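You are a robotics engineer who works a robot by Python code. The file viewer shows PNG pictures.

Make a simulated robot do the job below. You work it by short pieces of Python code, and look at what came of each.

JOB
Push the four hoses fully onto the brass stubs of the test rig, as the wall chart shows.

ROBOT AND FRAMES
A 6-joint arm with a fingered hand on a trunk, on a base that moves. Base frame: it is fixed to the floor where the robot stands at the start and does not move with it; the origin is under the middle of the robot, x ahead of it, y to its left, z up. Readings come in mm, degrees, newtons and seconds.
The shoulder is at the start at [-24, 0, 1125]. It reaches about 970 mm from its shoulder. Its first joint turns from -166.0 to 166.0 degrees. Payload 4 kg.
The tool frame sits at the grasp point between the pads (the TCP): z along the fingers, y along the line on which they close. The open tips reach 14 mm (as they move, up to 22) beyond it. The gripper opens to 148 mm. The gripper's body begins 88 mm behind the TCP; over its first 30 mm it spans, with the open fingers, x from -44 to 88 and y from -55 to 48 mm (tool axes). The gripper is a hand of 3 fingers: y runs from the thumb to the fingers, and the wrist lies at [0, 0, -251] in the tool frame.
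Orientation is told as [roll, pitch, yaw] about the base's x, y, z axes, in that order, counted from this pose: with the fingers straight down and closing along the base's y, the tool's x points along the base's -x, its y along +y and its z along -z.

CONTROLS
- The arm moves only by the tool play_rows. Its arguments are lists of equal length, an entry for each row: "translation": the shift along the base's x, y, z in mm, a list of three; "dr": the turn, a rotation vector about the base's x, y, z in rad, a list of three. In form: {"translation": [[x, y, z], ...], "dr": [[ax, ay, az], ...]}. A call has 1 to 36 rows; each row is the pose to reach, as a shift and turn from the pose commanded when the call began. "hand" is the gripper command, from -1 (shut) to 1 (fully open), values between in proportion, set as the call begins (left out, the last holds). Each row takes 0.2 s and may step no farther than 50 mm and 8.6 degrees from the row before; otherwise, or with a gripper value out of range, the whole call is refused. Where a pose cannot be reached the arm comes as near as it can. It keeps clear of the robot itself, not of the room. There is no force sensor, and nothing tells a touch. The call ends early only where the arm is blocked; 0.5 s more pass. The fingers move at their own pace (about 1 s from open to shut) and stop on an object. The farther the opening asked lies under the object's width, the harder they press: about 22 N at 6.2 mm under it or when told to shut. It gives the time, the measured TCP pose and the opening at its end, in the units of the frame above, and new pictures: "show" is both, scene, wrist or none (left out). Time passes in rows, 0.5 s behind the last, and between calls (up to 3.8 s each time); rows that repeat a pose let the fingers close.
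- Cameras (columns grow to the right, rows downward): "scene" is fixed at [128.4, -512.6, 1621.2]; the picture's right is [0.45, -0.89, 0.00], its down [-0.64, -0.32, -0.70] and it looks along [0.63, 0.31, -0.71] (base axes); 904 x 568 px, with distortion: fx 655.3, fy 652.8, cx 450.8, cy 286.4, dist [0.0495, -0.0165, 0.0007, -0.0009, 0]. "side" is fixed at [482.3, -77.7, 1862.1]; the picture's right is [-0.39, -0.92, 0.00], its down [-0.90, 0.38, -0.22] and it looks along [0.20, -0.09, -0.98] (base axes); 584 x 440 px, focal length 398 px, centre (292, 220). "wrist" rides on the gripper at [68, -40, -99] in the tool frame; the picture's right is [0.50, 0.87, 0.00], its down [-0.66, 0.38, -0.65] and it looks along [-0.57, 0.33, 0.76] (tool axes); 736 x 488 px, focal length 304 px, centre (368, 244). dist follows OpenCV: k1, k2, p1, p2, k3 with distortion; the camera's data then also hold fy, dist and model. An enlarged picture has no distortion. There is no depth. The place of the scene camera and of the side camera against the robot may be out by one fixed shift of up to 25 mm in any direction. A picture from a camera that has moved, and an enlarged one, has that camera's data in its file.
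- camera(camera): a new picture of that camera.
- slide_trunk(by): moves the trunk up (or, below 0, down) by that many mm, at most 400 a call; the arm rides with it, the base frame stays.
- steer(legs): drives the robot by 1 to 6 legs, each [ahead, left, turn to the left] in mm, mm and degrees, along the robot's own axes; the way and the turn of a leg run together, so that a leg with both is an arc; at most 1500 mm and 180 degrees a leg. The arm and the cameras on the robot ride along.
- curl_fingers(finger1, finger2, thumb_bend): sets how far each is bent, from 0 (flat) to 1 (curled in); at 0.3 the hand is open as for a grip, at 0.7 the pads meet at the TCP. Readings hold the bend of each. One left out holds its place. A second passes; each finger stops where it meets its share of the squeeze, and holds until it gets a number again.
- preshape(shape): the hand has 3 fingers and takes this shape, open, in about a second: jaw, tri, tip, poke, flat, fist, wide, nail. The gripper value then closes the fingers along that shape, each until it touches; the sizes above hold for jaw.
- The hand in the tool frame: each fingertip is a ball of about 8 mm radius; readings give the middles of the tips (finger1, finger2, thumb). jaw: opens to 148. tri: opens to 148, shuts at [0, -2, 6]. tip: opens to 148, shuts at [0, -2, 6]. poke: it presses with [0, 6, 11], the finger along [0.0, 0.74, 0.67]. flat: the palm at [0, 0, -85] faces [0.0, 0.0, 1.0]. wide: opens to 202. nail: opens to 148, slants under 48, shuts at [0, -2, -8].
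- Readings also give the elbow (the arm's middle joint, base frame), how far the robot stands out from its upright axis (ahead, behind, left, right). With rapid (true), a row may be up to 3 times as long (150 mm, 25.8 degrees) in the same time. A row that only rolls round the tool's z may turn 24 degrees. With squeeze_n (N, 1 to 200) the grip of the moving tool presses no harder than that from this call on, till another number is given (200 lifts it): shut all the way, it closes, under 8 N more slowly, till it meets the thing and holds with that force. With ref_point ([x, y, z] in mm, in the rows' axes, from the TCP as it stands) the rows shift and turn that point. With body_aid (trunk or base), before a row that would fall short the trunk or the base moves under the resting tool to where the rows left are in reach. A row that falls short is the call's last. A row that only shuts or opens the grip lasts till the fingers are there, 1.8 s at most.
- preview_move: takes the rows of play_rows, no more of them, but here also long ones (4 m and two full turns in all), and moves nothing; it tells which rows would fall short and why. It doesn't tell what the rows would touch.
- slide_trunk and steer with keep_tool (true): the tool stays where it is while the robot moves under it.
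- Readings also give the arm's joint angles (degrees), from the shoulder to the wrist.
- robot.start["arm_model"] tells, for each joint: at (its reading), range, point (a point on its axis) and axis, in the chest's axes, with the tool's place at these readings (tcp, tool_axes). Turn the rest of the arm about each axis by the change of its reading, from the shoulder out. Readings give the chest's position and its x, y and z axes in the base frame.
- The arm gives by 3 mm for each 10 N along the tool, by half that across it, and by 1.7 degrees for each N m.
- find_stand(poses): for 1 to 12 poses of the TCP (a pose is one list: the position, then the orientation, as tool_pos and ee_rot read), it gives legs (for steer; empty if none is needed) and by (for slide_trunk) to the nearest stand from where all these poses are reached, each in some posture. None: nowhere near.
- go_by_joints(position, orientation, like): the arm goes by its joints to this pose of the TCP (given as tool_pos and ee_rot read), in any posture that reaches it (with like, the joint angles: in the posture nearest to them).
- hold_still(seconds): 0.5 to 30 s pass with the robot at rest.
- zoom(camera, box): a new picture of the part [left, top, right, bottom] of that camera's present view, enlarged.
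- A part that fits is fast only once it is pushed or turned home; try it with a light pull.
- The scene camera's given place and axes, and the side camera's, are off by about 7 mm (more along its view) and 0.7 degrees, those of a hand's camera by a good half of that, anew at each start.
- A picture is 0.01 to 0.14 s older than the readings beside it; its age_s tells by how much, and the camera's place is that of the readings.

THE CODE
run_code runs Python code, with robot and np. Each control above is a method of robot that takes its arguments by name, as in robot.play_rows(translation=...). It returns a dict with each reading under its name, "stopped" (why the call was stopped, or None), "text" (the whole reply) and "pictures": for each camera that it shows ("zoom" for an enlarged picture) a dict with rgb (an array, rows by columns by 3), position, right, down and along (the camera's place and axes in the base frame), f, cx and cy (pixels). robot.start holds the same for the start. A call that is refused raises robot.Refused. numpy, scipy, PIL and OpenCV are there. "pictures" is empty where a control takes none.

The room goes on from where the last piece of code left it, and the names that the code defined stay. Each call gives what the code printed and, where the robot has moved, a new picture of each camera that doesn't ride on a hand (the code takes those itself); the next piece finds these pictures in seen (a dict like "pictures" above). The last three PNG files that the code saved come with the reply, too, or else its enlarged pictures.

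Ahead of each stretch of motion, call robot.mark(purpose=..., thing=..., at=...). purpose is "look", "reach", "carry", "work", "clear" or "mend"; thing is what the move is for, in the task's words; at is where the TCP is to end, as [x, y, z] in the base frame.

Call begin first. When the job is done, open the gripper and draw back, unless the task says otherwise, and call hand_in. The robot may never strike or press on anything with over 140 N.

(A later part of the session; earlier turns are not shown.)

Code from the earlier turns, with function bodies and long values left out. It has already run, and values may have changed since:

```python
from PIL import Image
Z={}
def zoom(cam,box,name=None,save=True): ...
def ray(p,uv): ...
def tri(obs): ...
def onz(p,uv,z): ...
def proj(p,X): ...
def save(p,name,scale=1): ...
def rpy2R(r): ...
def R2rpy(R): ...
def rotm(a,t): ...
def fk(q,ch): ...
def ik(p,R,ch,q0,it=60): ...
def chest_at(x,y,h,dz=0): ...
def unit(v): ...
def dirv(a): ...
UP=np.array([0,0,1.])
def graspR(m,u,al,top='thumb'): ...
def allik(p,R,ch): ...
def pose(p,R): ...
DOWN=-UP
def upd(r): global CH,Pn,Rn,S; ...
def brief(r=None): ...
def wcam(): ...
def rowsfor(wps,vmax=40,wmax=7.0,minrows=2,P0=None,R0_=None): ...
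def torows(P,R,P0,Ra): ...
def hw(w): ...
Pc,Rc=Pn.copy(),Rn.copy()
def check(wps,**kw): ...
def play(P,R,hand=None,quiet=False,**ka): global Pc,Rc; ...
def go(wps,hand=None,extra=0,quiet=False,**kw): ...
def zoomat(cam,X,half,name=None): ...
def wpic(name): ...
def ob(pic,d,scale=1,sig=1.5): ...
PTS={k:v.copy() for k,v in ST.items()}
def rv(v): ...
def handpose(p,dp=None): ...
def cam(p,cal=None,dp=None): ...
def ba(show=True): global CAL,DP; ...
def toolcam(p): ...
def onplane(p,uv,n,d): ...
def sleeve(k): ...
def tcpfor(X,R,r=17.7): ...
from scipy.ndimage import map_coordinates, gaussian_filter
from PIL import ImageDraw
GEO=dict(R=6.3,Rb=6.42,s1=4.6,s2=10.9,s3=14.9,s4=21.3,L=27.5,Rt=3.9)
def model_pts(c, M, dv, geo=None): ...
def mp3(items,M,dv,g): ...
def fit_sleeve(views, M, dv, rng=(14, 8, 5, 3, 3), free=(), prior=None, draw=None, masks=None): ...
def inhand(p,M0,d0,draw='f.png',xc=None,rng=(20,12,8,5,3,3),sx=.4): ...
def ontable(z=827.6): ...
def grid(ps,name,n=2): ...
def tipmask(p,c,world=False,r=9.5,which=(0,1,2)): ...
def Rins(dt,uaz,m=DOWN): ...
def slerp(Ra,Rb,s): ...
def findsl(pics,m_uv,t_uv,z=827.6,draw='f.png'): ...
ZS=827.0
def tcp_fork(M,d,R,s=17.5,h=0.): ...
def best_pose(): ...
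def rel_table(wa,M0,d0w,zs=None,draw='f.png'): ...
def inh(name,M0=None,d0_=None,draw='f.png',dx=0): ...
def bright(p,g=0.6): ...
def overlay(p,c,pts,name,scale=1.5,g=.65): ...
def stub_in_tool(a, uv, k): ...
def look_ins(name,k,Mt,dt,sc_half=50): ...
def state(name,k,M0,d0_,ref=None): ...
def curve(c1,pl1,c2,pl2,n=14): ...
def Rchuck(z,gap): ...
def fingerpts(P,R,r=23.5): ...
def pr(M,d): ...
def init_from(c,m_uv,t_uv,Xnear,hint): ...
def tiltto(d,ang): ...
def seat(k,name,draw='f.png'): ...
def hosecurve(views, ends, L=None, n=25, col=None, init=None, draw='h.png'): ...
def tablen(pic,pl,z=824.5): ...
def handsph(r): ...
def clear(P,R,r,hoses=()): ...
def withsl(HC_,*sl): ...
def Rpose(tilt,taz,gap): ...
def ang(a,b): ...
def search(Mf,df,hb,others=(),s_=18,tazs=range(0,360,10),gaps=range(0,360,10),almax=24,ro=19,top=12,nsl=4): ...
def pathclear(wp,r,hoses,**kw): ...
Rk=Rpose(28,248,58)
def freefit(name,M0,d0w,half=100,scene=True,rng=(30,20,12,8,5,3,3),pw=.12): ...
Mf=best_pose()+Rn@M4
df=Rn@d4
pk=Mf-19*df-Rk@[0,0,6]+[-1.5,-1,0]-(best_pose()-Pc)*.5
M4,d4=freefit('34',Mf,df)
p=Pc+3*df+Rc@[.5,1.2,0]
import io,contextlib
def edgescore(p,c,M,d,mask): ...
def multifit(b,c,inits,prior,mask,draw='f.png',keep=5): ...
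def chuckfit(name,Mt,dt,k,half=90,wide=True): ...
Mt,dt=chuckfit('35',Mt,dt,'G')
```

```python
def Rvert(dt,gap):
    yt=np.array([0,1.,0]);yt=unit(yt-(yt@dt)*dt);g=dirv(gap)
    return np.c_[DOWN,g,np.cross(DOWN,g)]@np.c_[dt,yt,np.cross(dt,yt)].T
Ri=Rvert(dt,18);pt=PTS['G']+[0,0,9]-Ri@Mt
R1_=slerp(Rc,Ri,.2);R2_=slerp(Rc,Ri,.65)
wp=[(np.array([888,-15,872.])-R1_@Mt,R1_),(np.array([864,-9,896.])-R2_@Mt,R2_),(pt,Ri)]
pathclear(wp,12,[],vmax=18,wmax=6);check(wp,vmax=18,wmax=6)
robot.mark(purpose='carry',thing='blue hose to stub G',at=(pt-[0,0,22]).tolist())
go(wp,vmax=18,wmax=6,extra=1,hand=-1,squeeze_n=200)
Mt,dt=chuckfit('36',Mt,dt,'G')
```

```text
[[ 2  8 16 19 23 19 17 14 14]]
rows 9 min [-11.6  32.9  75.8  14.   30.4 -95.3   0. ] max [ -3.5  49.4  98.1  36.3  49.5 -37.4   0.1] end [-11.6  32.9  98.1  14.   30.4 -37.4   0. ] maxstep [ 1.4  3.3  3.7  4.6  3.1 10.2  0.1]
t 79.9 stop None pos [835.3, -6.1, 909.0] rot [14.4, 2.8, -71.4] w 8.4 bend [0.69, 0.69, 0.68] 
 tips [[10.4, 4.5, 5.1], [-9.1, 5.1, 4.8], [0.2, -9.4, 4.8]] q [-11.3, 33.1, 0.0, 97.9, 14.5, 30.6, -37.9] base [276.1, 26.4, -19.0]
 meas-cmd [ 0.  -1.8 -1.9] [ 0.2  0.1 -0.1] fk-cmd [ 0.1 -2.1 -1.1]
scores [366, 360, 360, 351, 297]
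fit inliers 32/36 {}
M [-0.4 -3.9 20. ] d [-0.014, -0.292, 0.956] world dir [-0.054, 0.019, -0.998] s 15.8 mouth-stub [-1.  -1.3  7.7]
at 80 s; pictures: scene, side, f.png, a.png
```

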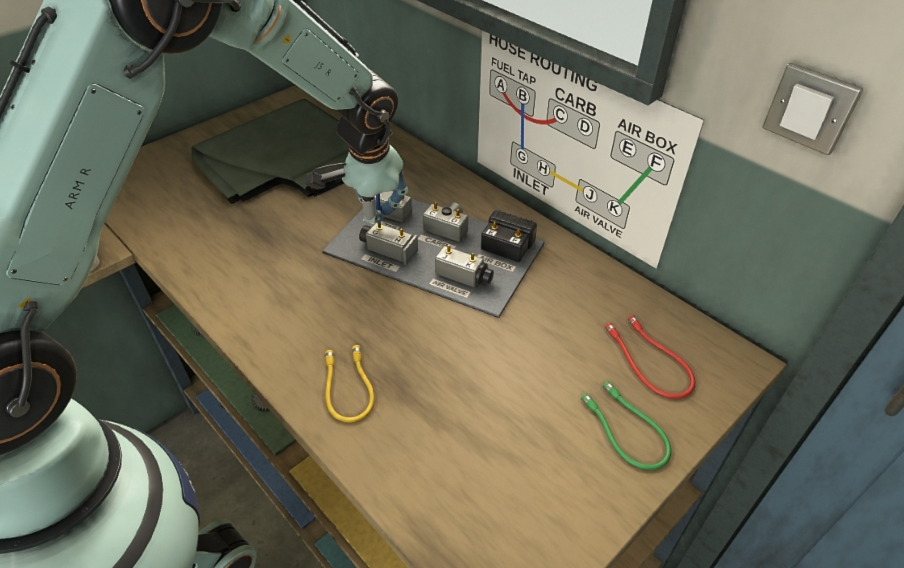

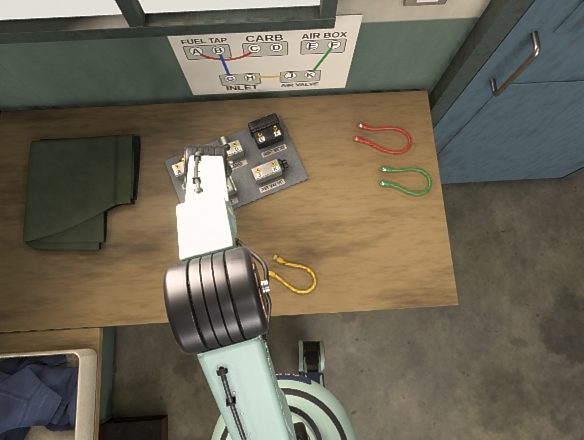

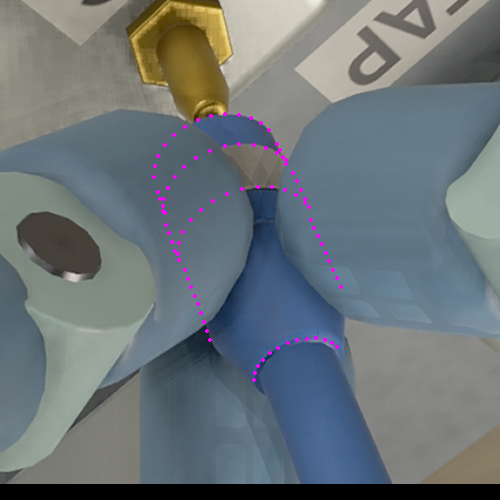

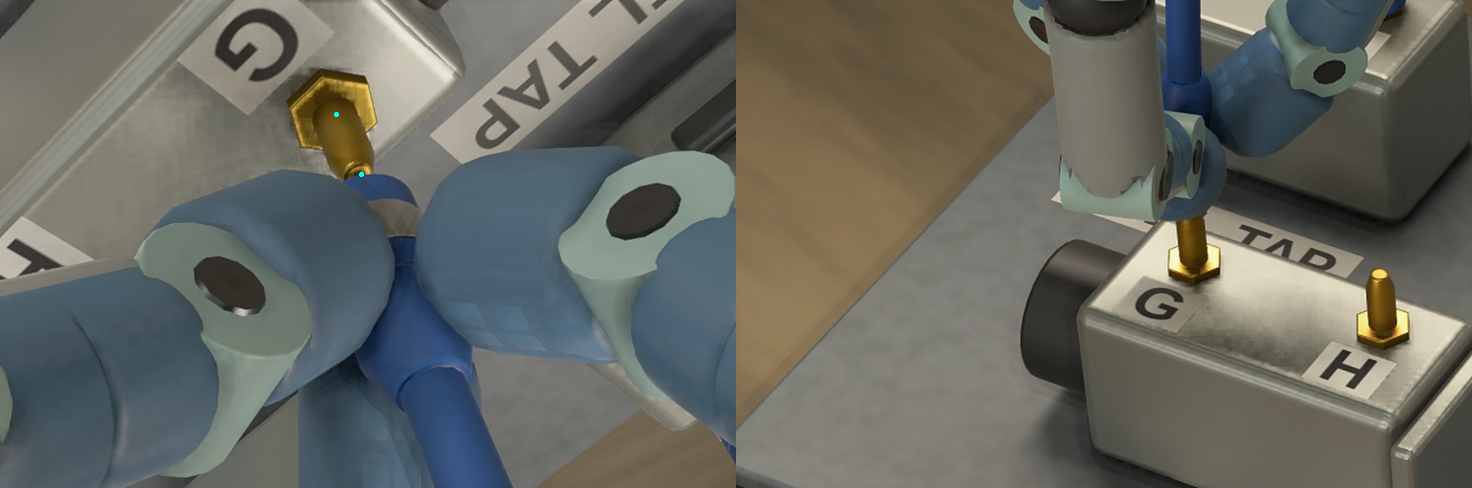

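```python
def align(name,k,uv,Mt,dt,depth=13):
    b=Z['w'+name];o,v=ray(toolcam(b),uv);X=Rn.T@(PTS[k]-depth*UP-best_pose());X=o+v*((X-o)@v)
    tip=Rn@X+depth*UP   # tip from the TCP, base axes
    dw=Rn@dt;ax=np.cross(dw,DOWN);dR=rv(ax*.8);R=dR@Rc
    shift=tip-dR@Rn@Mt;print('tip-mouth',tip-Rn@Mt,'tilt fix',np.degrees(np.linalg.norm(ax)).round(1))
    return Pc+shift,R   # commanded pose with the mouth at the tip
p0,Ri=align('36','G',(333,110),Mt,dt)
robot.mark(purpose='work',thing='blue hose onto stub G',at=(p0-[0,0,13]).tolist())
play([p0+[0,0,h] for h in(5,3,0.5,-2,-4.5,-7,-8.5)],[Ri]*7)
Mt,dt=chuckfit('37',Mt,dt,'G',wide=False)
```

```text
tip-mouth [ 0.4  1.3 -8. ] tilt fix 3.3
t 82.0 stop None pos [836.4, -5.1, 896.1] rot [16.6, 0.7, -71.4] w 8.5 bend [0.68, 0.69, 0.68] 
 tips [[9.6, 6.1, 5.1], [-9.0, 6.2, 5.0], [0.3, -8.0, 4.0]] q [-12.0, 33.3, 0.0, 100.9, 15.2, 24.5, -38.9] base [276.2, 26.3, -19.0]
 meas-cmd [ 1.6 -2.4  1.8] [-0.2 -0.1 -0.1] fk-cmd [ 1.1 -1.9  2.4]
scores [374, 374, 373, 372, 356]
fit inliers 29/33 {}
M [-1.3 -3.9 19.7] d [-0.06, -0.351, 0.935] world dir [-0.05, -0.067, -0.996] s 16.1 mouth-stub [ 1.  -1.3 -5. ]
at 82 s; pictures: scene, side, f.png, a.png
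```

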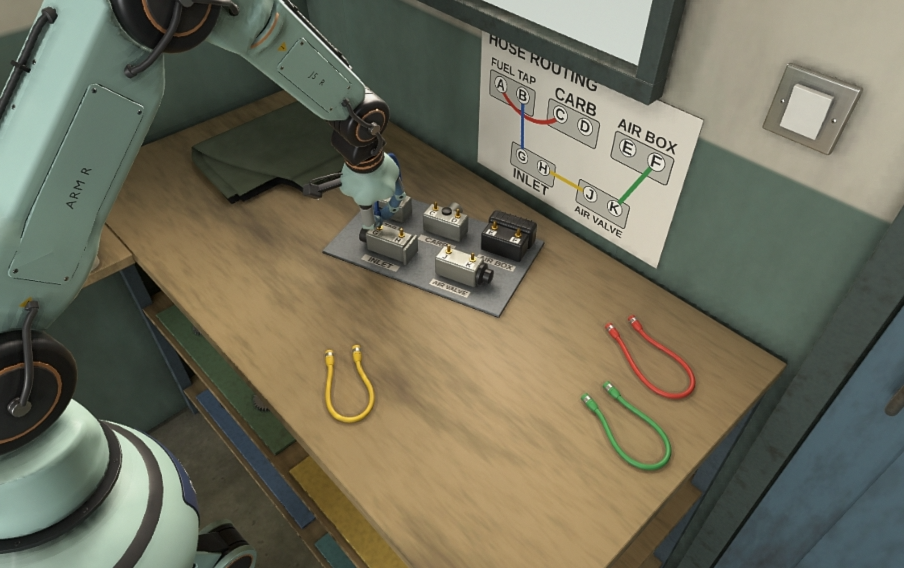

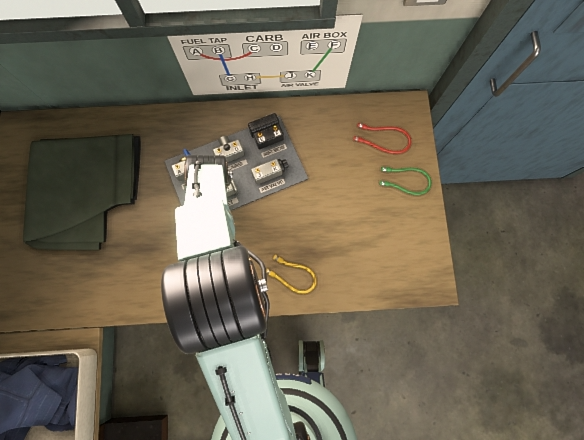

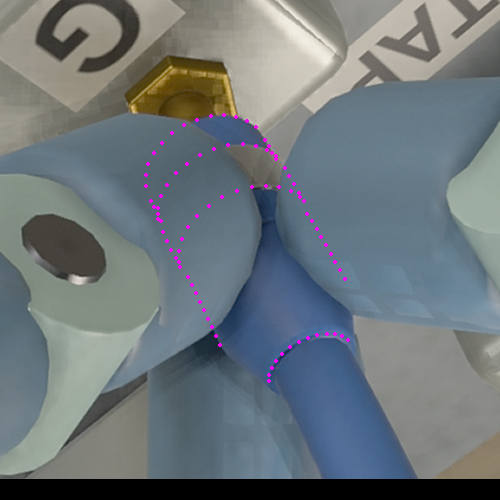

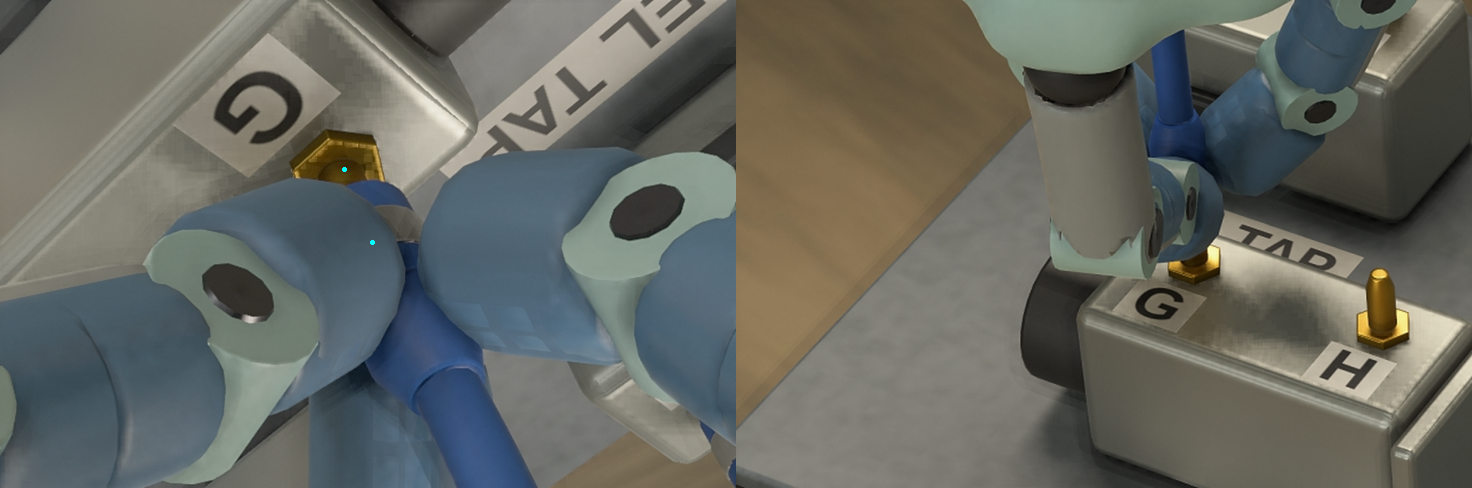

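```python
def home(name,k,Mt,dt,down,side=(0,0)):
    p=Pc.copy();sv=np.r_[side,0];n=int(np.ceil(down/2.6))
    play([p+sv*min(1,(i+1)/2)-UP*down*(i+1)/n for i in range(n)]+[p+sv-UP*down],[Rc]*(n+1))
    return chuckfit(name,Mt,dt,k,wide=False)
def pull(name,k,Mt,dt):
    A1=Image.open('a.png').copy();p=Pc.copy();h=(best_pose()-Pc)[2]+2.2
    play([p+UP*h*f for f in(.35,.7,1,1)],[Rc]*4)
    r=chuckfit(name,Mt,dt,k,wide=False)
    Image.fromarray(np.vstack([np.array(A1),np.array(Image.open('a.png'))])).save('a.png');return r
Mt,dt=home('38','G',Mt,dt,13,(-.7,-.8))
```

```text
t 83.4 stop None pos [835.1, -4.4, 886.8] rot [17.0, 0.8, -71.3] w 8.6 bend [0.68, 0.69, 0.68] 
 tips [[9.8, 7.0, 4.8], [-9.1, 7.0, 4.8], [-0.3, -6.3, 3.8]] q [-11.8, 34.2, 0.0, 101.3, 16.7, 22.9, -40.6] base [276.1, 26.4, -19.0]
 meas-cmd [ 1.  -0.9  5.5] [ 0.  -0.5 -0. ] fk-cmd [ 0.6 -1.6  7.1]
scores [364, 357, 353, 340, 297]
fit inliers 25/32 {}
M [-4.2 -2.1 26.9] d [-0.17, -0.207, 0.964] world dir [0.13, -0.121, -0.984] s 23.3 mouth-stub [  4.4  -2.6 -20.1]
at 83 s; pictures: scene, side, f.png, a.png
```

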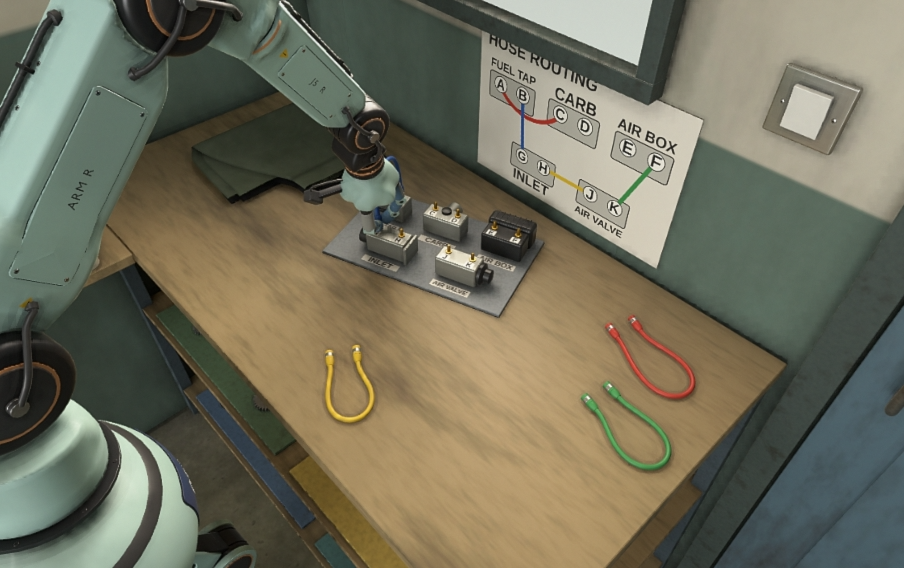

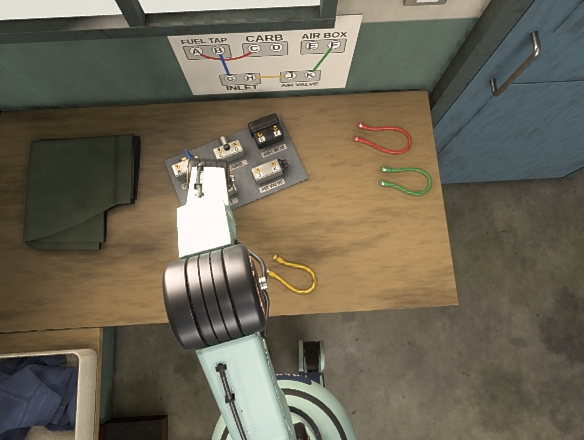

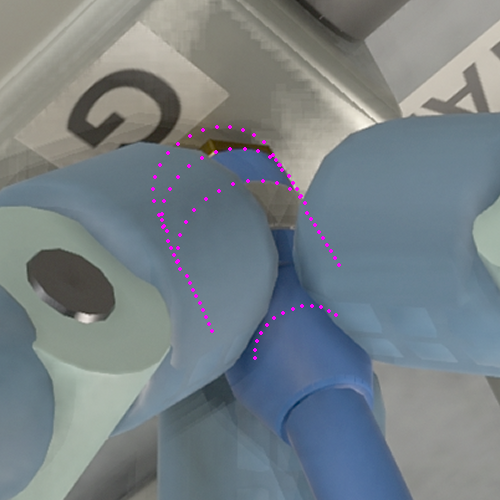

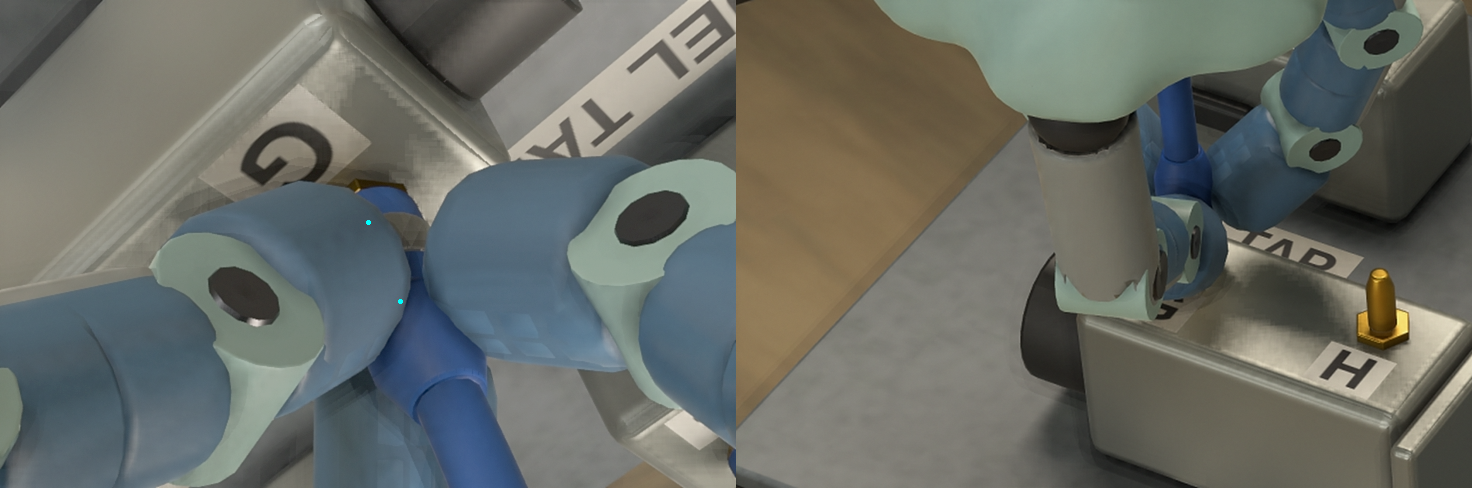

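```python
def chuckfit(name,Mt,dt,k,half=90,wide=True):
    b=zoomat('wrist',Pn+Rn@[0,0,14],half,'w'+name);c=toolcam(b);ctr=b['tips'].mean(0)
    inits=[];s0=(Mt[2]-5)/dt[2]
    for ax in(np.arange(-.16,.17,.04) if wide else(-.05,0,.05)):
        for ay in(np.arange(-.16,.17,.04) if wide else(-.05,0,.05)):
            d=unit(dt+[ax,ay,0])
            for s in (np.arange(12,22,.8) if wide else s0+np.arange(-2,2.1,.67)):
                for o in ([[0,.4,0]] if wide else [[0,.4,0],[.6,.4,0],[-.6,.4,0],[0,1.2,0],[0,-.4,0]]): inits.append((ctr+o+s*d,d))
    def pr(M,d):
        r=list(((M-d*(M[2]-ctr[2])/d[2])[:2]-ctr[:2]-[0,.4])/.35)
        return r if wide else r+[((M[2]-5)/d[2]-s0)/.5]
    M,d=multifit(b,c,inits,pr,tipmask(b,c,which=(0,2),r=9))
    print('M',M,'d',d.round(3).tolist(),'world dir',(Rn@d).round(3).tolist(),'s %.1f'%((M[2]-ctr[2])/d[2]),'mouth-stub',best_pose()+Rn@M-PTS[k])
    q=zoomat('scene',PTS[k]+[0,0,8],45,'s_'+name);b2=bright(b,.75)
    im=Image.fromarray(b2['rgb']);dr=ImageDraw.Draw(im)
    for u in proj(c,Rn.T@(PTS[k]-best_pose())+np.outer([0,13],Rn.T@DOWN)):dr.ellipse([u[0]-2,u[1]-2,u[0]+2,u[1]+2],fill='cyan')
    b2['rgb']=np.array(im)
    qq=dict(q);qq['rgb']=np.array(Image.fromarray(np.array(q['rgb']).astype(np.uint8)).resize((773,488),Image.LANCZOS))
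    grid([b2,qq],'a.png');return M,d
Mt,dt=chuckfit('38',np.array([-1.3,-3.5,19.7]),unit([-.03,-.3,.95]),'G',wide=False)
Mt,dt=pull('39','G',Mt,dt)
```

```text
scores [378, 377, 377, 377, 354]
fit inliers 29/37 {}
M [-1.4 -2.6 19.7] d [-0.03, -0.326, 0.945] world dir [-0.029, -0.026, -0.999] s 16.1 mouth-stub [  1.1  -0.8 -13.4]
t 84.3 stop None pos [835.0, -3.7, 889.3] rot [16.4, 0.8, -71.3] w 7.7 bend [0.69, 0.69, 0.69] 
 tips [[9.1, 7.1, 4.6], [-10.3, 5.8, 4.8], [-0.7, -7.2, 5.2]] q [-12.0, 34.0, 0.0, 101.1, 15.8, 23.6, -39.6] base [276.1, 26.4, -19.0]
 meas-cmd [ 0.9 -0.2 -0.5] [-0.2  0.1 -0. ] fk-cmd [ 0.1 -0.1 -0.8]
scores [373, 364, 362, 361, 354]
fit inliers 29/34 {}
M [-1.5 -3.  20.1] d [-0.037, -0.296, 0.954] world dir [-0.007, -0.026, -1.0] s 16.0 mouth-stub [  0.3   0.  -12.4]
at 84 s; pictures: scene, side, f.png, a.png
```

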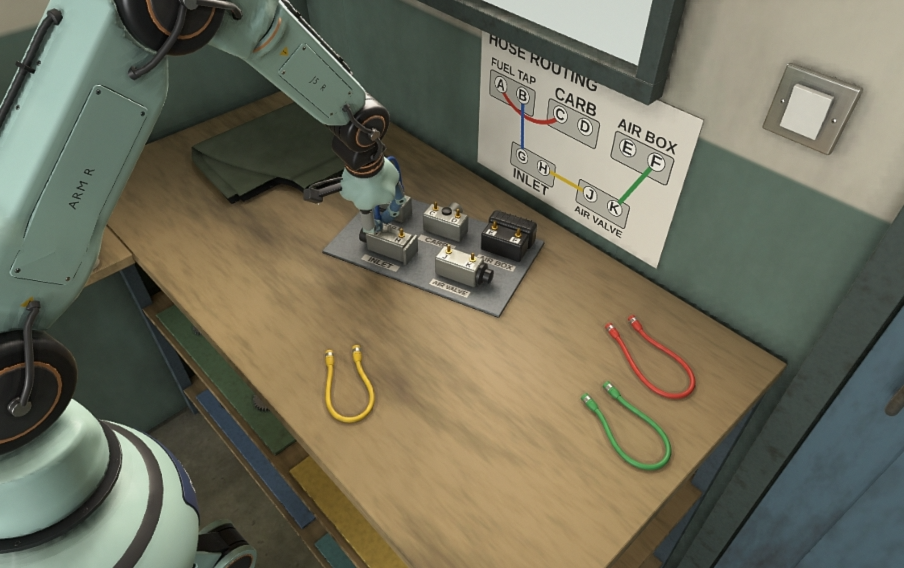

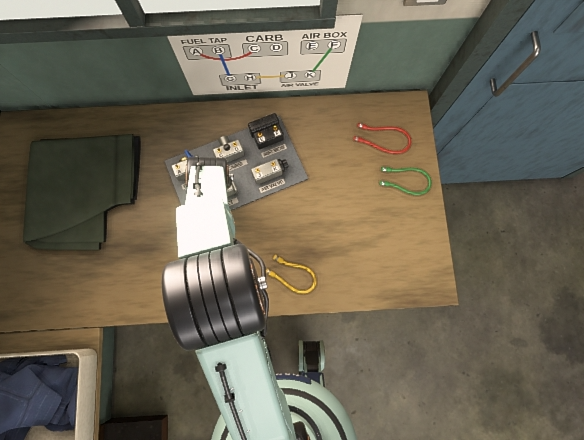

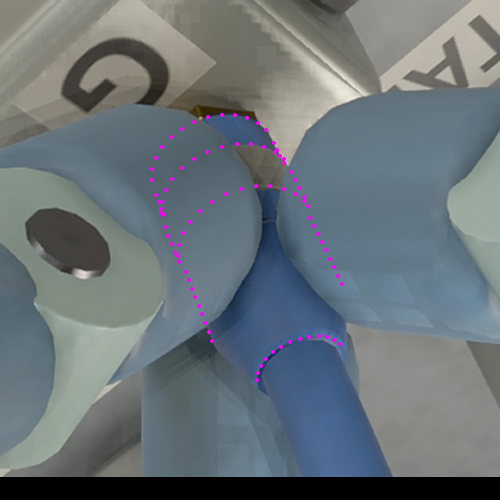

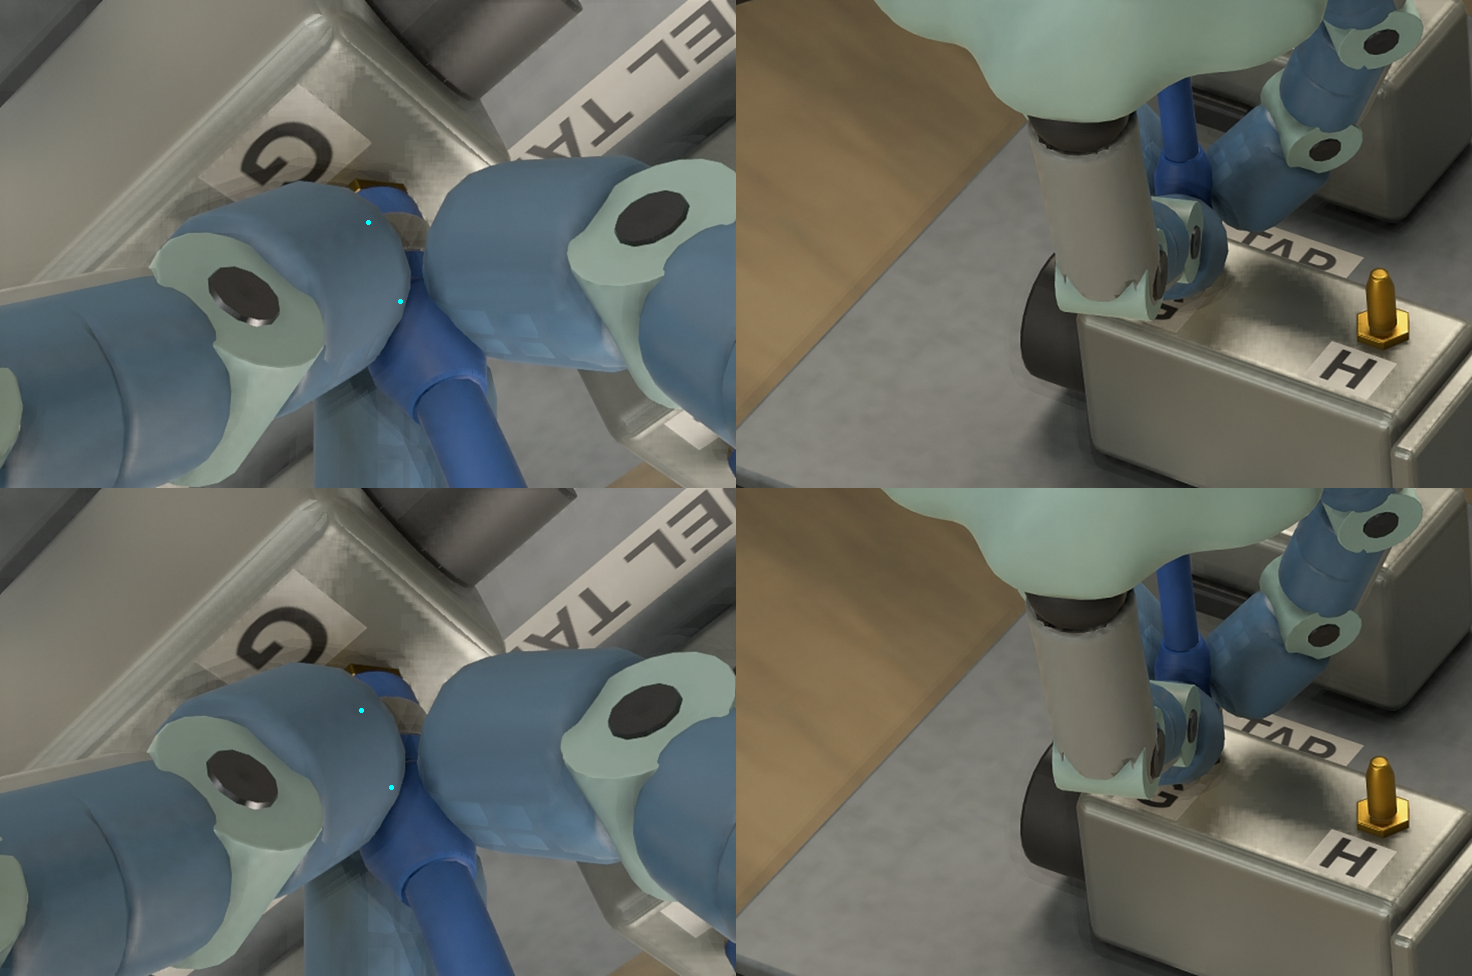

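```python
def tabsl(k,n):
    M,d=fit_sleeve([(Z['s_'+n],cam(Z['s_'+n])),(Z['d_'+n],cam(Z['d_'+n]))],PTS[k+'m'],unit(PTS[k+'m']-PTS[k+'t']),prior=lambda M,d:[(M[2]-ZS)/.05,d[2]/.005],rng=(14,8,5,3,3),draw='f.png');d[2]=0;d=unit(d);print(k,M,np.degrees(np.arctan2(d[1],d[0])).round(1));return M,d
My,dy=tabsl('y2','yel')
Rg=graspR(dy,UP,38);pg=tcp_fork(My,dy,Rg,s=18.5,h=0.8)
def yawR(R,a): return rv(np.radians(a)*UP)@R
back=dirv(198)
for sgn in(-1,):
    w1=(Pc+back*12+[0,0,10],Rc);w2=(Pc+back*60+[0,0,45],yawR(Rc,-8))
    Rm=Rpose(30,217,198-180-90)
    wp=[w1,w2,(np.array([680,-70,950.]),Rm),(pg+[0,0,55],slerp(Rm,Rg,.9)),(pg+[0,0,18],Rg)]
    o=check(wp,vmax=35,wmax=7.5);print(o[::3].round(0))
    print(robot.preview_move(**torows(*rowsfor(wp,P0=Pc,R0_=Rc,vmax=35,wmax=7.5),Pc,Rc))['text'])
dtn=unit([-.008,-.65,.76]);Mtn=np.array([-.7,-6.6,23.6])
print([q.round() for q in allik(pg,Rg,CH)])
print([q.round() for q in allik(PTS['J']-Rins(dtn,60)@Mtn,Rins(dtn,60),CH)])
```

```text
fit inliers 148/169 {}
y2 [620.5 -92.2 828.2] 38.3
rows 25 min [-11.5  14.7 102.8  12.5  18.8 -40.7   0. ] max [ 32.8  39.8 136.4  91.1  56.1   0.1   0.2] end [ 32.8  39.8 135.2  91.1  56.1  -1.7   0. ] maxstep [3.  5.3 5.7 7.7 3.  7.6 0.2]
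[[-12.  32. 103.  16.  24. -41.   0.]
 [-10.  21. 116.  12.  21. -25.   0.]
 [ -6.  17. 122.  21.  19. -15.   0.]
 [ -0.  15. 126.  43.  22. -18.   0.]
 [  7.  15. 129.  62.  28. -20.   0.]
 [ 16.  16. 132.  71.  37. -14.   0.]
 [ 25.  21. 135.  77.  46.  -8.   0.]
 [ 31.  29. 136.  82.  53.  -2.   0.]
 [ 33.  40. 135.  91.  56.  -2.   0.]]
every row is in reach
fingertips at the last pose, as now bent (base frame): [[611.0, -111.0, 847.0], [600.0, -96.0, 848.0], [613.0, -98.0, 859.0]]
[array([ 33.,  43.,   0., 134.,  93.,  56.,  -4.])]
[array([-17.,  59.,   0.,  56., -37.,  83., 132.]), array([-17.,  59.,   0.,  56., 143., -83., -48.])]
at 84 s; pictures: scene, side, f.png
```

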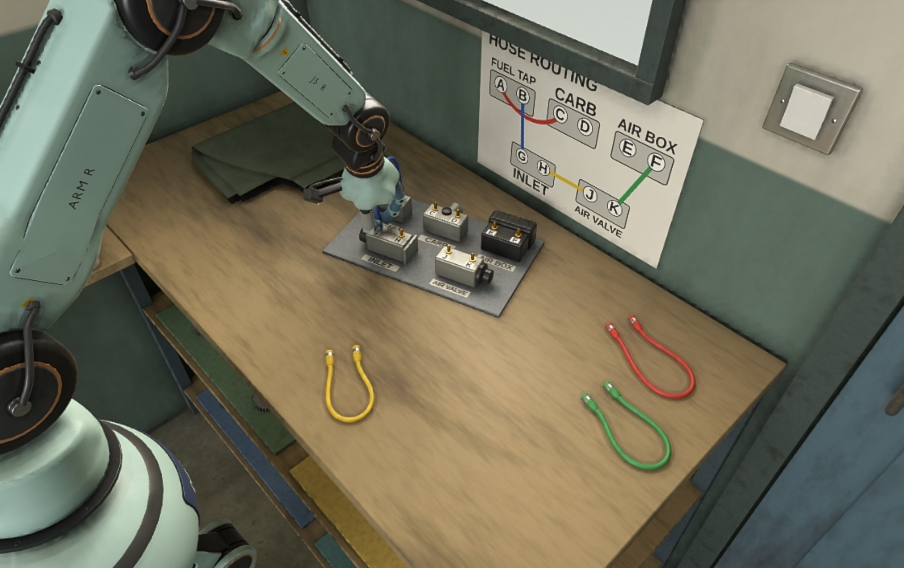

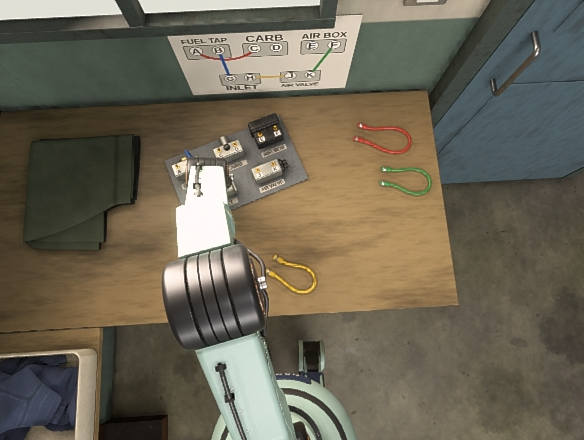

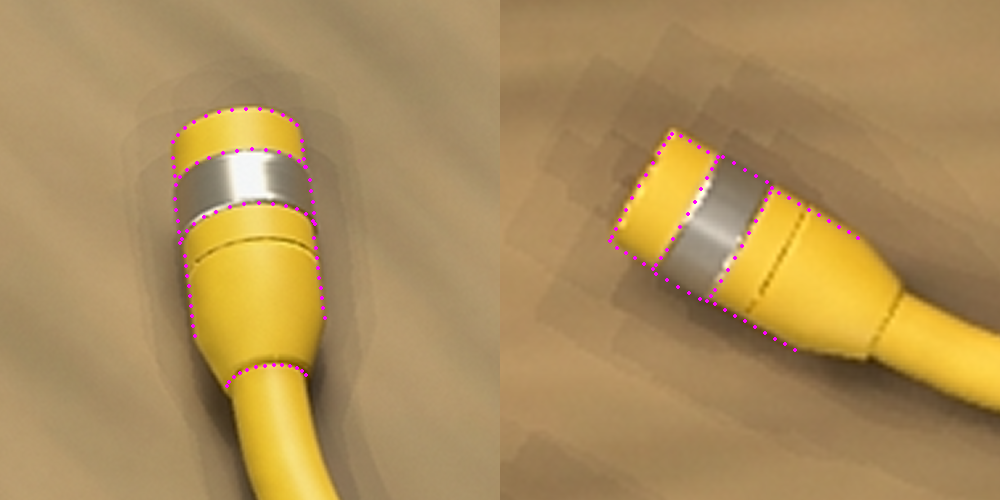

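```python
robot.mark(purpose='clear',thing='blue hose on stub G',at=w2[0].tolist())
P_,R_=rowsfor([w1,w2],P0=Pc,R0_=Rc,vmax=22)
play(np.vstack([Pc-[0,0,.5],P_]),np.concatenate([[Rc],R_]),hand=hw(28))
def show_seat(k,name):
    q=seat(k,'s_'+name);b=zoomat('wrist',PTS[k],62,'w'+name)
    qq=dict(q);qq['rgb']=np.array(Image.fromarray(np.array(q['rgb']).astype(np.uint8)).resize((773,488),Image.LANCZOS));grid([bright(b,.75),qq],'a.png')
show_seat('G','40')
```

```text
t 86.5 stop None pos [776.8, -24.5, 936.4] rot [16.7, 1.1, -79.5] w 27.8 bend [0.62, 0.62, 0.63] 
 tips [[19.5, 11.6, 6.0], [-18.9, 11.1, 6.4], [0.6, -21.9, 6.1]] q [-9.7, 22.7, 0.0, 113.1, 14.8, 22.1, -33.0] base [276.1, 26.4, -19.0]
 meas-cmd [-0.3 -2.5  1.6] [ 0.2 -0.1 -0.2] fk-cmd [0.6 0.3 0.9]
fit inliers 61/65 {}
G mouth-tip [  0.   -0.1 -12.7] [-0.013, -0.017, -1.0]
at 87 s; pictures: scene, side, f.png, a.png
```

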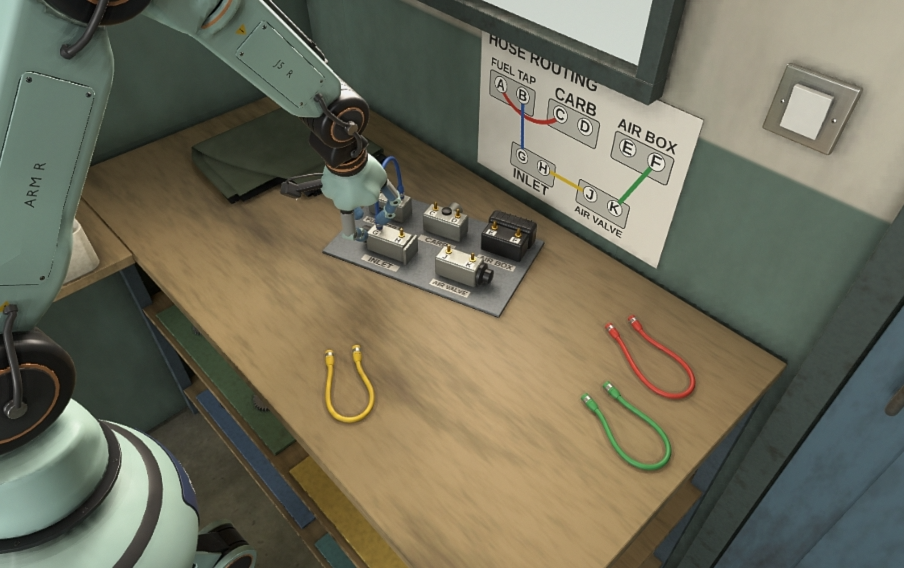

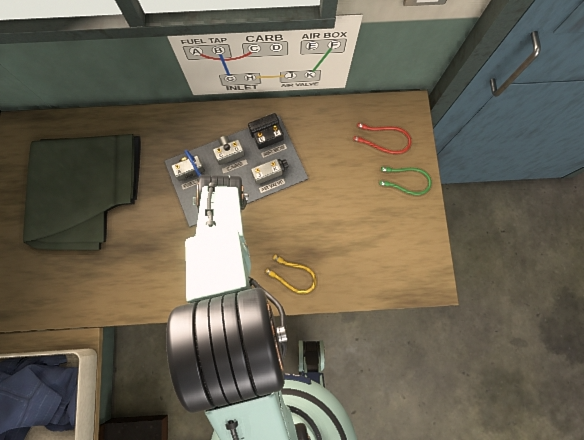

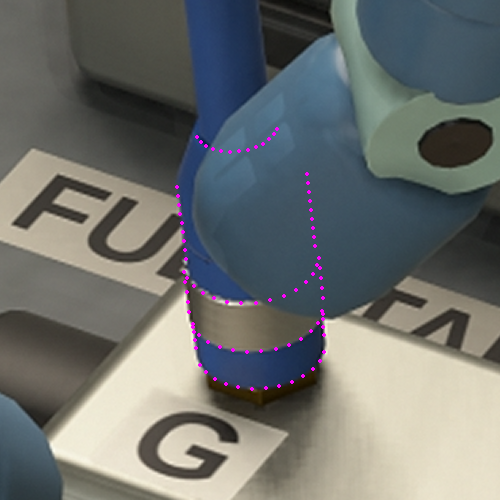

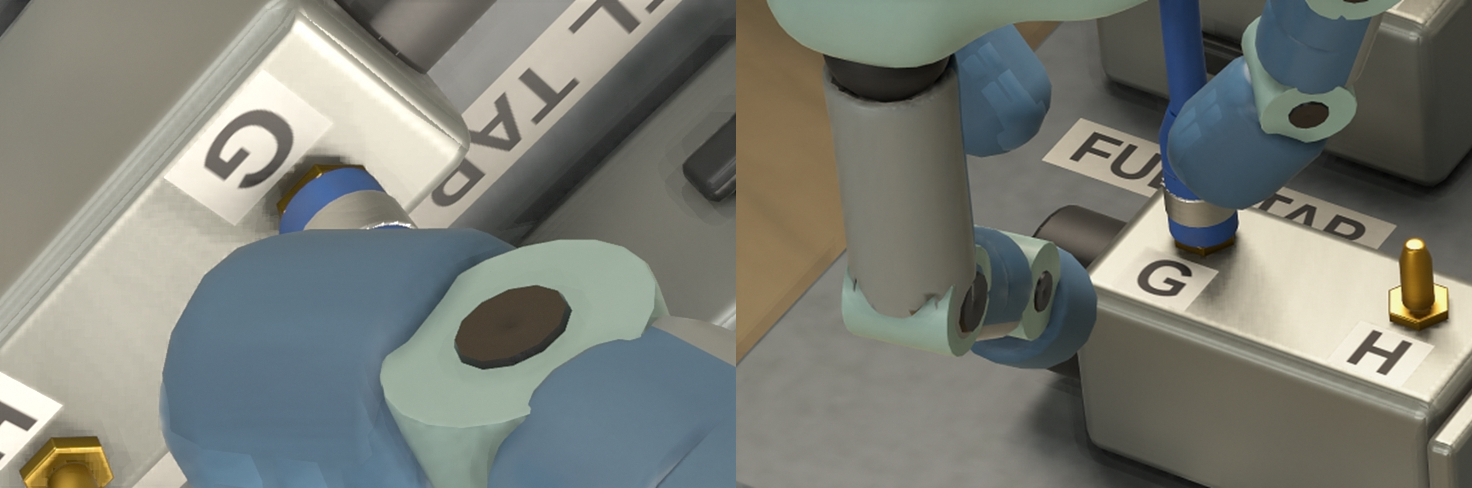

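```python
robot.mark(purpose='reach',thing='yellow hose',at=pg.tolist())
wp=[(np.array([680,-70,940.]),Rm),(pg+[0,0,50],slerp(Rm,Rg,.92)),(pg+[0,0,14],Rg)]
go(wp,vmax=35,wmax=7.5,hand=hw(17.5),extra=1)
def pregrasp(name,M,d):
    wa=zoomat('wrist',Pn+Rn@[0,8,18],100,'w'+name);q=zoomat('scene',M+[-10,0,10],55,'s_'+name);grid([wa,q],'a.png')
    M_,d_=rel_table(wa,M,d);pm=(wa['tips'][0]+wa['tips'][1])/2
    Q=M_-18*d_;print('tool',M_,d_.round(3).tolist(),'lateral',(Q[0]-pm[0]).round(1),'world',best_pose()+Rn@M_,'vs',M,'az',np.degrees(np.arctan2(*(Rn@d_)[[1,0]])).round(1))
    return M_,d_
M_,d_=pregrasp('41',My,dy)
```

```text
t 91.5 stop None pos [607.4, -102.7, 853.0] rot [-52.2, 0.1, 128.2] w 16.7 bend [0.65, 0.65, 0.66] 
 tips [[14.2, 7.4, 5.9], [-14.1, 8.3, 6.3], [0.3, -15.7, 4.9]] q [32.8, 40.7, 0.0, 135.2, 91.9, 56.4, -2.8] base [276.1, 26.4, -19.0]
 meas-cmd [1.5 1.  1. ] [ 0.1 -0.2 -0.1] fk-cmd [1.1 2.1 0.5]
fit inliers 40/48 {}
tool [-0.8  9.  29.9] [0.064, -0.731, 0.679] lateral -2.0 world [621.  -90.4 827.3] vs [620.5 -92.2 828.2] az 34.5
at 92 s; pictures: scene, side, a.png, f.png
```

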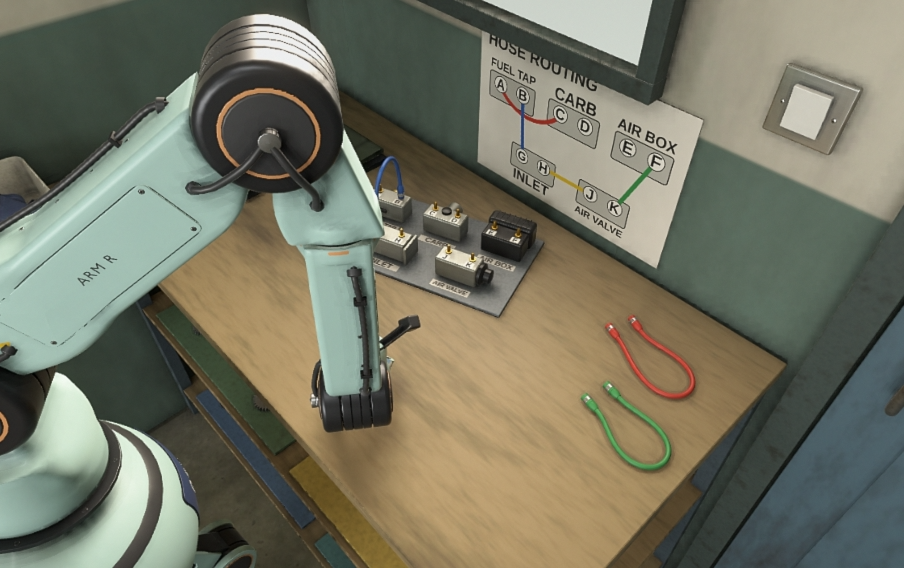

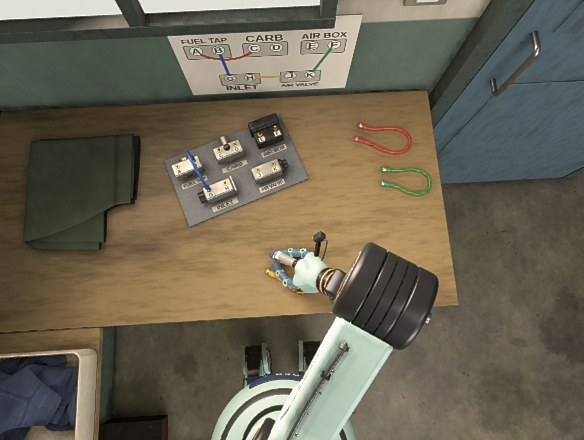

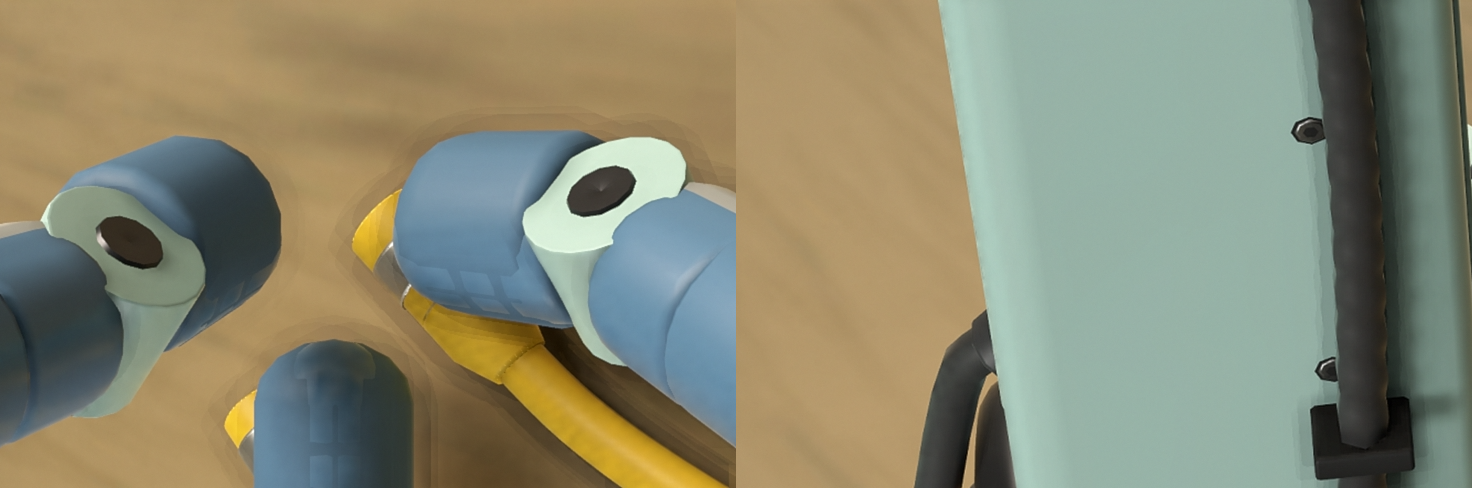

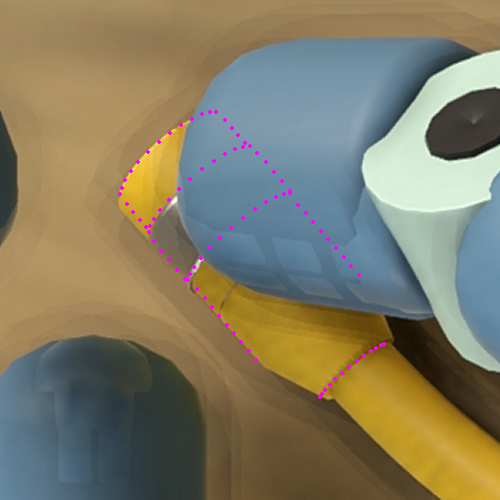

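```python
def rel_table(wa,M0,d0w,zs=None,draw='f.png'):
    c=toolcam(wa);P=(best_pose()*2+Pc)/3;zs=ZS if zs is None else zs;az=unit(np.cross(UP,d0w))
    pr=lambda M,d:[((P+Rn@(M-20*d))[2]-zs)/.15,((Rn@d)@az)/.005]
    inits=[(Rn.T@(np.r_[M0[:2],zs+20*pz]-best_pose()+az*l+d0w*a),Rn.T@unit(d0w+UP*pz)) for pz in(0,.05,.1,.15,.2) for l in np.arange(-3,3.1,.75) for a in np.arange(-3,3.1,.75)]
    return multifit(wa,c,inits,pr,tipmask(wa,c),draw=draw)
M_,d_=pregrasp('41',My,dy);print('pitch',np.degrees(np.arcsin((Rn@d_)[2])))
M,d=fit_sleeve([(Z['s_yel'],cam(Z['s_yel'])),(Z['d_yel'],cam(Z['d_yel']))],My,dy,rng=(8,5,3,3));print(M,d.round(3).tolist(),M-20*d)
M,d=fit_sleeve([(Z['s_yel'],cam(Z['s_yel'])),(Z['d_yel'],cam(Z['d_yel'])),(Z['w3_y'],cam(Z['w3_y']))],PTS['y1m'],dirv(37),rng=(14,8,5,3,3));print('y1',M,d.round(3).tolist(),M-20*d)
```

```text
scores [498, 498, 497, 497, 497]
fit inliers 42/50 {}
tool [-0.3  8.4 27.3] [-0.023, -0.691, 0.722] lateral 0.0 world [620.  -91.8 829.3] vs [620.5 -92.2 828.2] az 39.5
pitch 5.954733809378006
fit inliers 156/174 {}
[620.5 -92.3 827.8] [0.783, 0.615, 0.095] [ 604.8 -104.6  825.9]
fit inliers 178/235 {}
y1 [595.1 -60.3 827.2] [0.785, 0.619, 0.009] [579.4 -72.7 827. ]
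at 92 s; pictures: a.png, f.png
```

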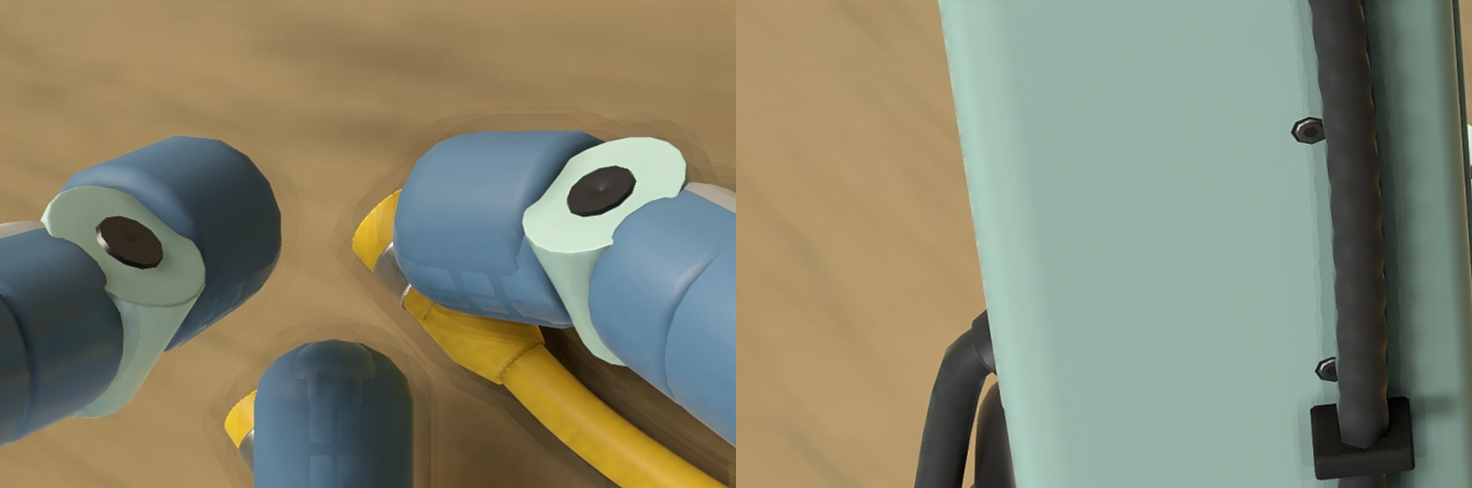

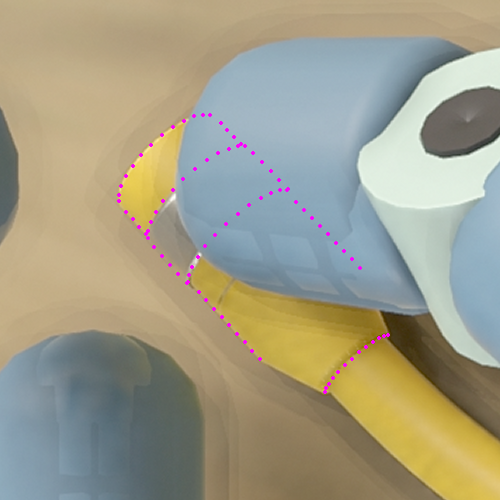

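```python
def inh(name,M0=None,d0_=None,draw='f.png',dx=-.4):
    wa=zoomat('wrist',Pn+Rn@[0,0,10],100,name);c=toolcam(wa);tips=wa['tips'];pm=(tips[0]+tips[1])/2
    def pr(M,d):
        Q=M+((pm-M)@d)*d;return [(Q[0]-pm[0]-dx)/.2,(d[0]+.012)/.008]
    a0=np.degrees(np.arctan2(-d0_[1],d0_[2]));inits=[]
    for a in a0+np.arange(-9,9.1,3):
        d=np.array([-.012,-np.sin(np.radians(a)),np.cos(np.radians(a))]);n=unit(np.cross(d,[1,0,0]))
        inits+=[(pm+[dx,0,0]+s*d+e*n,d) for s in np.arange(15,22,.7) for e in np.arange(-1,6.1,.7)]
    M,d=multifit(wa,c,inits,pr,tipmask(wa,c,which=(0,2),r=9),draw=draw)
    sp=(M-pm)@d;Q=M-sp*d;n=unit(np.cross(d,[1,0,0]))
    print('mouth',M,'alpha %.1f side %.1f s %.1f e %.1f half %.1f'%(np.degrees(np.arctan2(-d[1],d[2])),np.degrees(np.arcsin(d[0])),sp,(Q-pm)@n,np.linalg.norm(tips[0]-tips[1])/2))
    return M,d
def pick(name,M_,d_,z=837.3,s=18.5):
    pm=np.array(S['fingertips'])[:2].mean(0);sh=Rn@(M_-s*d_-pm);p=Pc+sh;p[2]=z;print('shift',sh,p)
    go([(p+[0,0,5],Rc),(p,Rc)],vmax=6)
    upd(robot.curl_fingers(finger1=0.69,finger2=0.69));brief()
    r=inh('w'+name,None,d_);save(Z['w'+name],'a.png');return r
M1,d1=pick('42',M_,d_)
```

```text
shift [ -1.5  -1.3 -15.4] [ 604.4 -105.   837.3]
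t 92.8 stop None pos [604.1, -105.1, 837.2] rot [-52.1, 0.2, 128.1] w 16.8 bend [0.66, 0.66, 0.66] 
 tips [[14.2, 7.4, 5.9], [-14.1, 8.3, 6.3], [0.3, -15.7, 4.9]] q [33.1, 43.2, 0.0, 134.1, 92.6, 56.4, -4.7] base [276.1, 26.4, -19.0]
 meas-cmd [-0.3 -0.1 -0.1] [-0.1 -0.2 -0.2] fk-cmd [1.1 0.5 1.3]
t 93.7 stop None pos [603.8, -105.3, 837.3] rot [-52.1, 0.2, 128.1] w 9.2 bend [0.67, 0.67, 0.66] 
 tips [[10.6, 4.8, 7.4], [-11.1, 4.6, 8.4], [0.3, -15.7, 4.9]] q [33.1, 43.2, 0.0, 134.1, 92.6, 56.3, -4.7] base [276.1, 26.4, -19.0]
scores [689, 687, 686, 685, 678]
fit inliers 48/58 {}
mouth [-1.2 -4.3 26. ] alpha 37.7 side -1.0 s 19.8 e 4.0 half 10.9
at 94 s; pictures: scene, side, f.png, a.png
```

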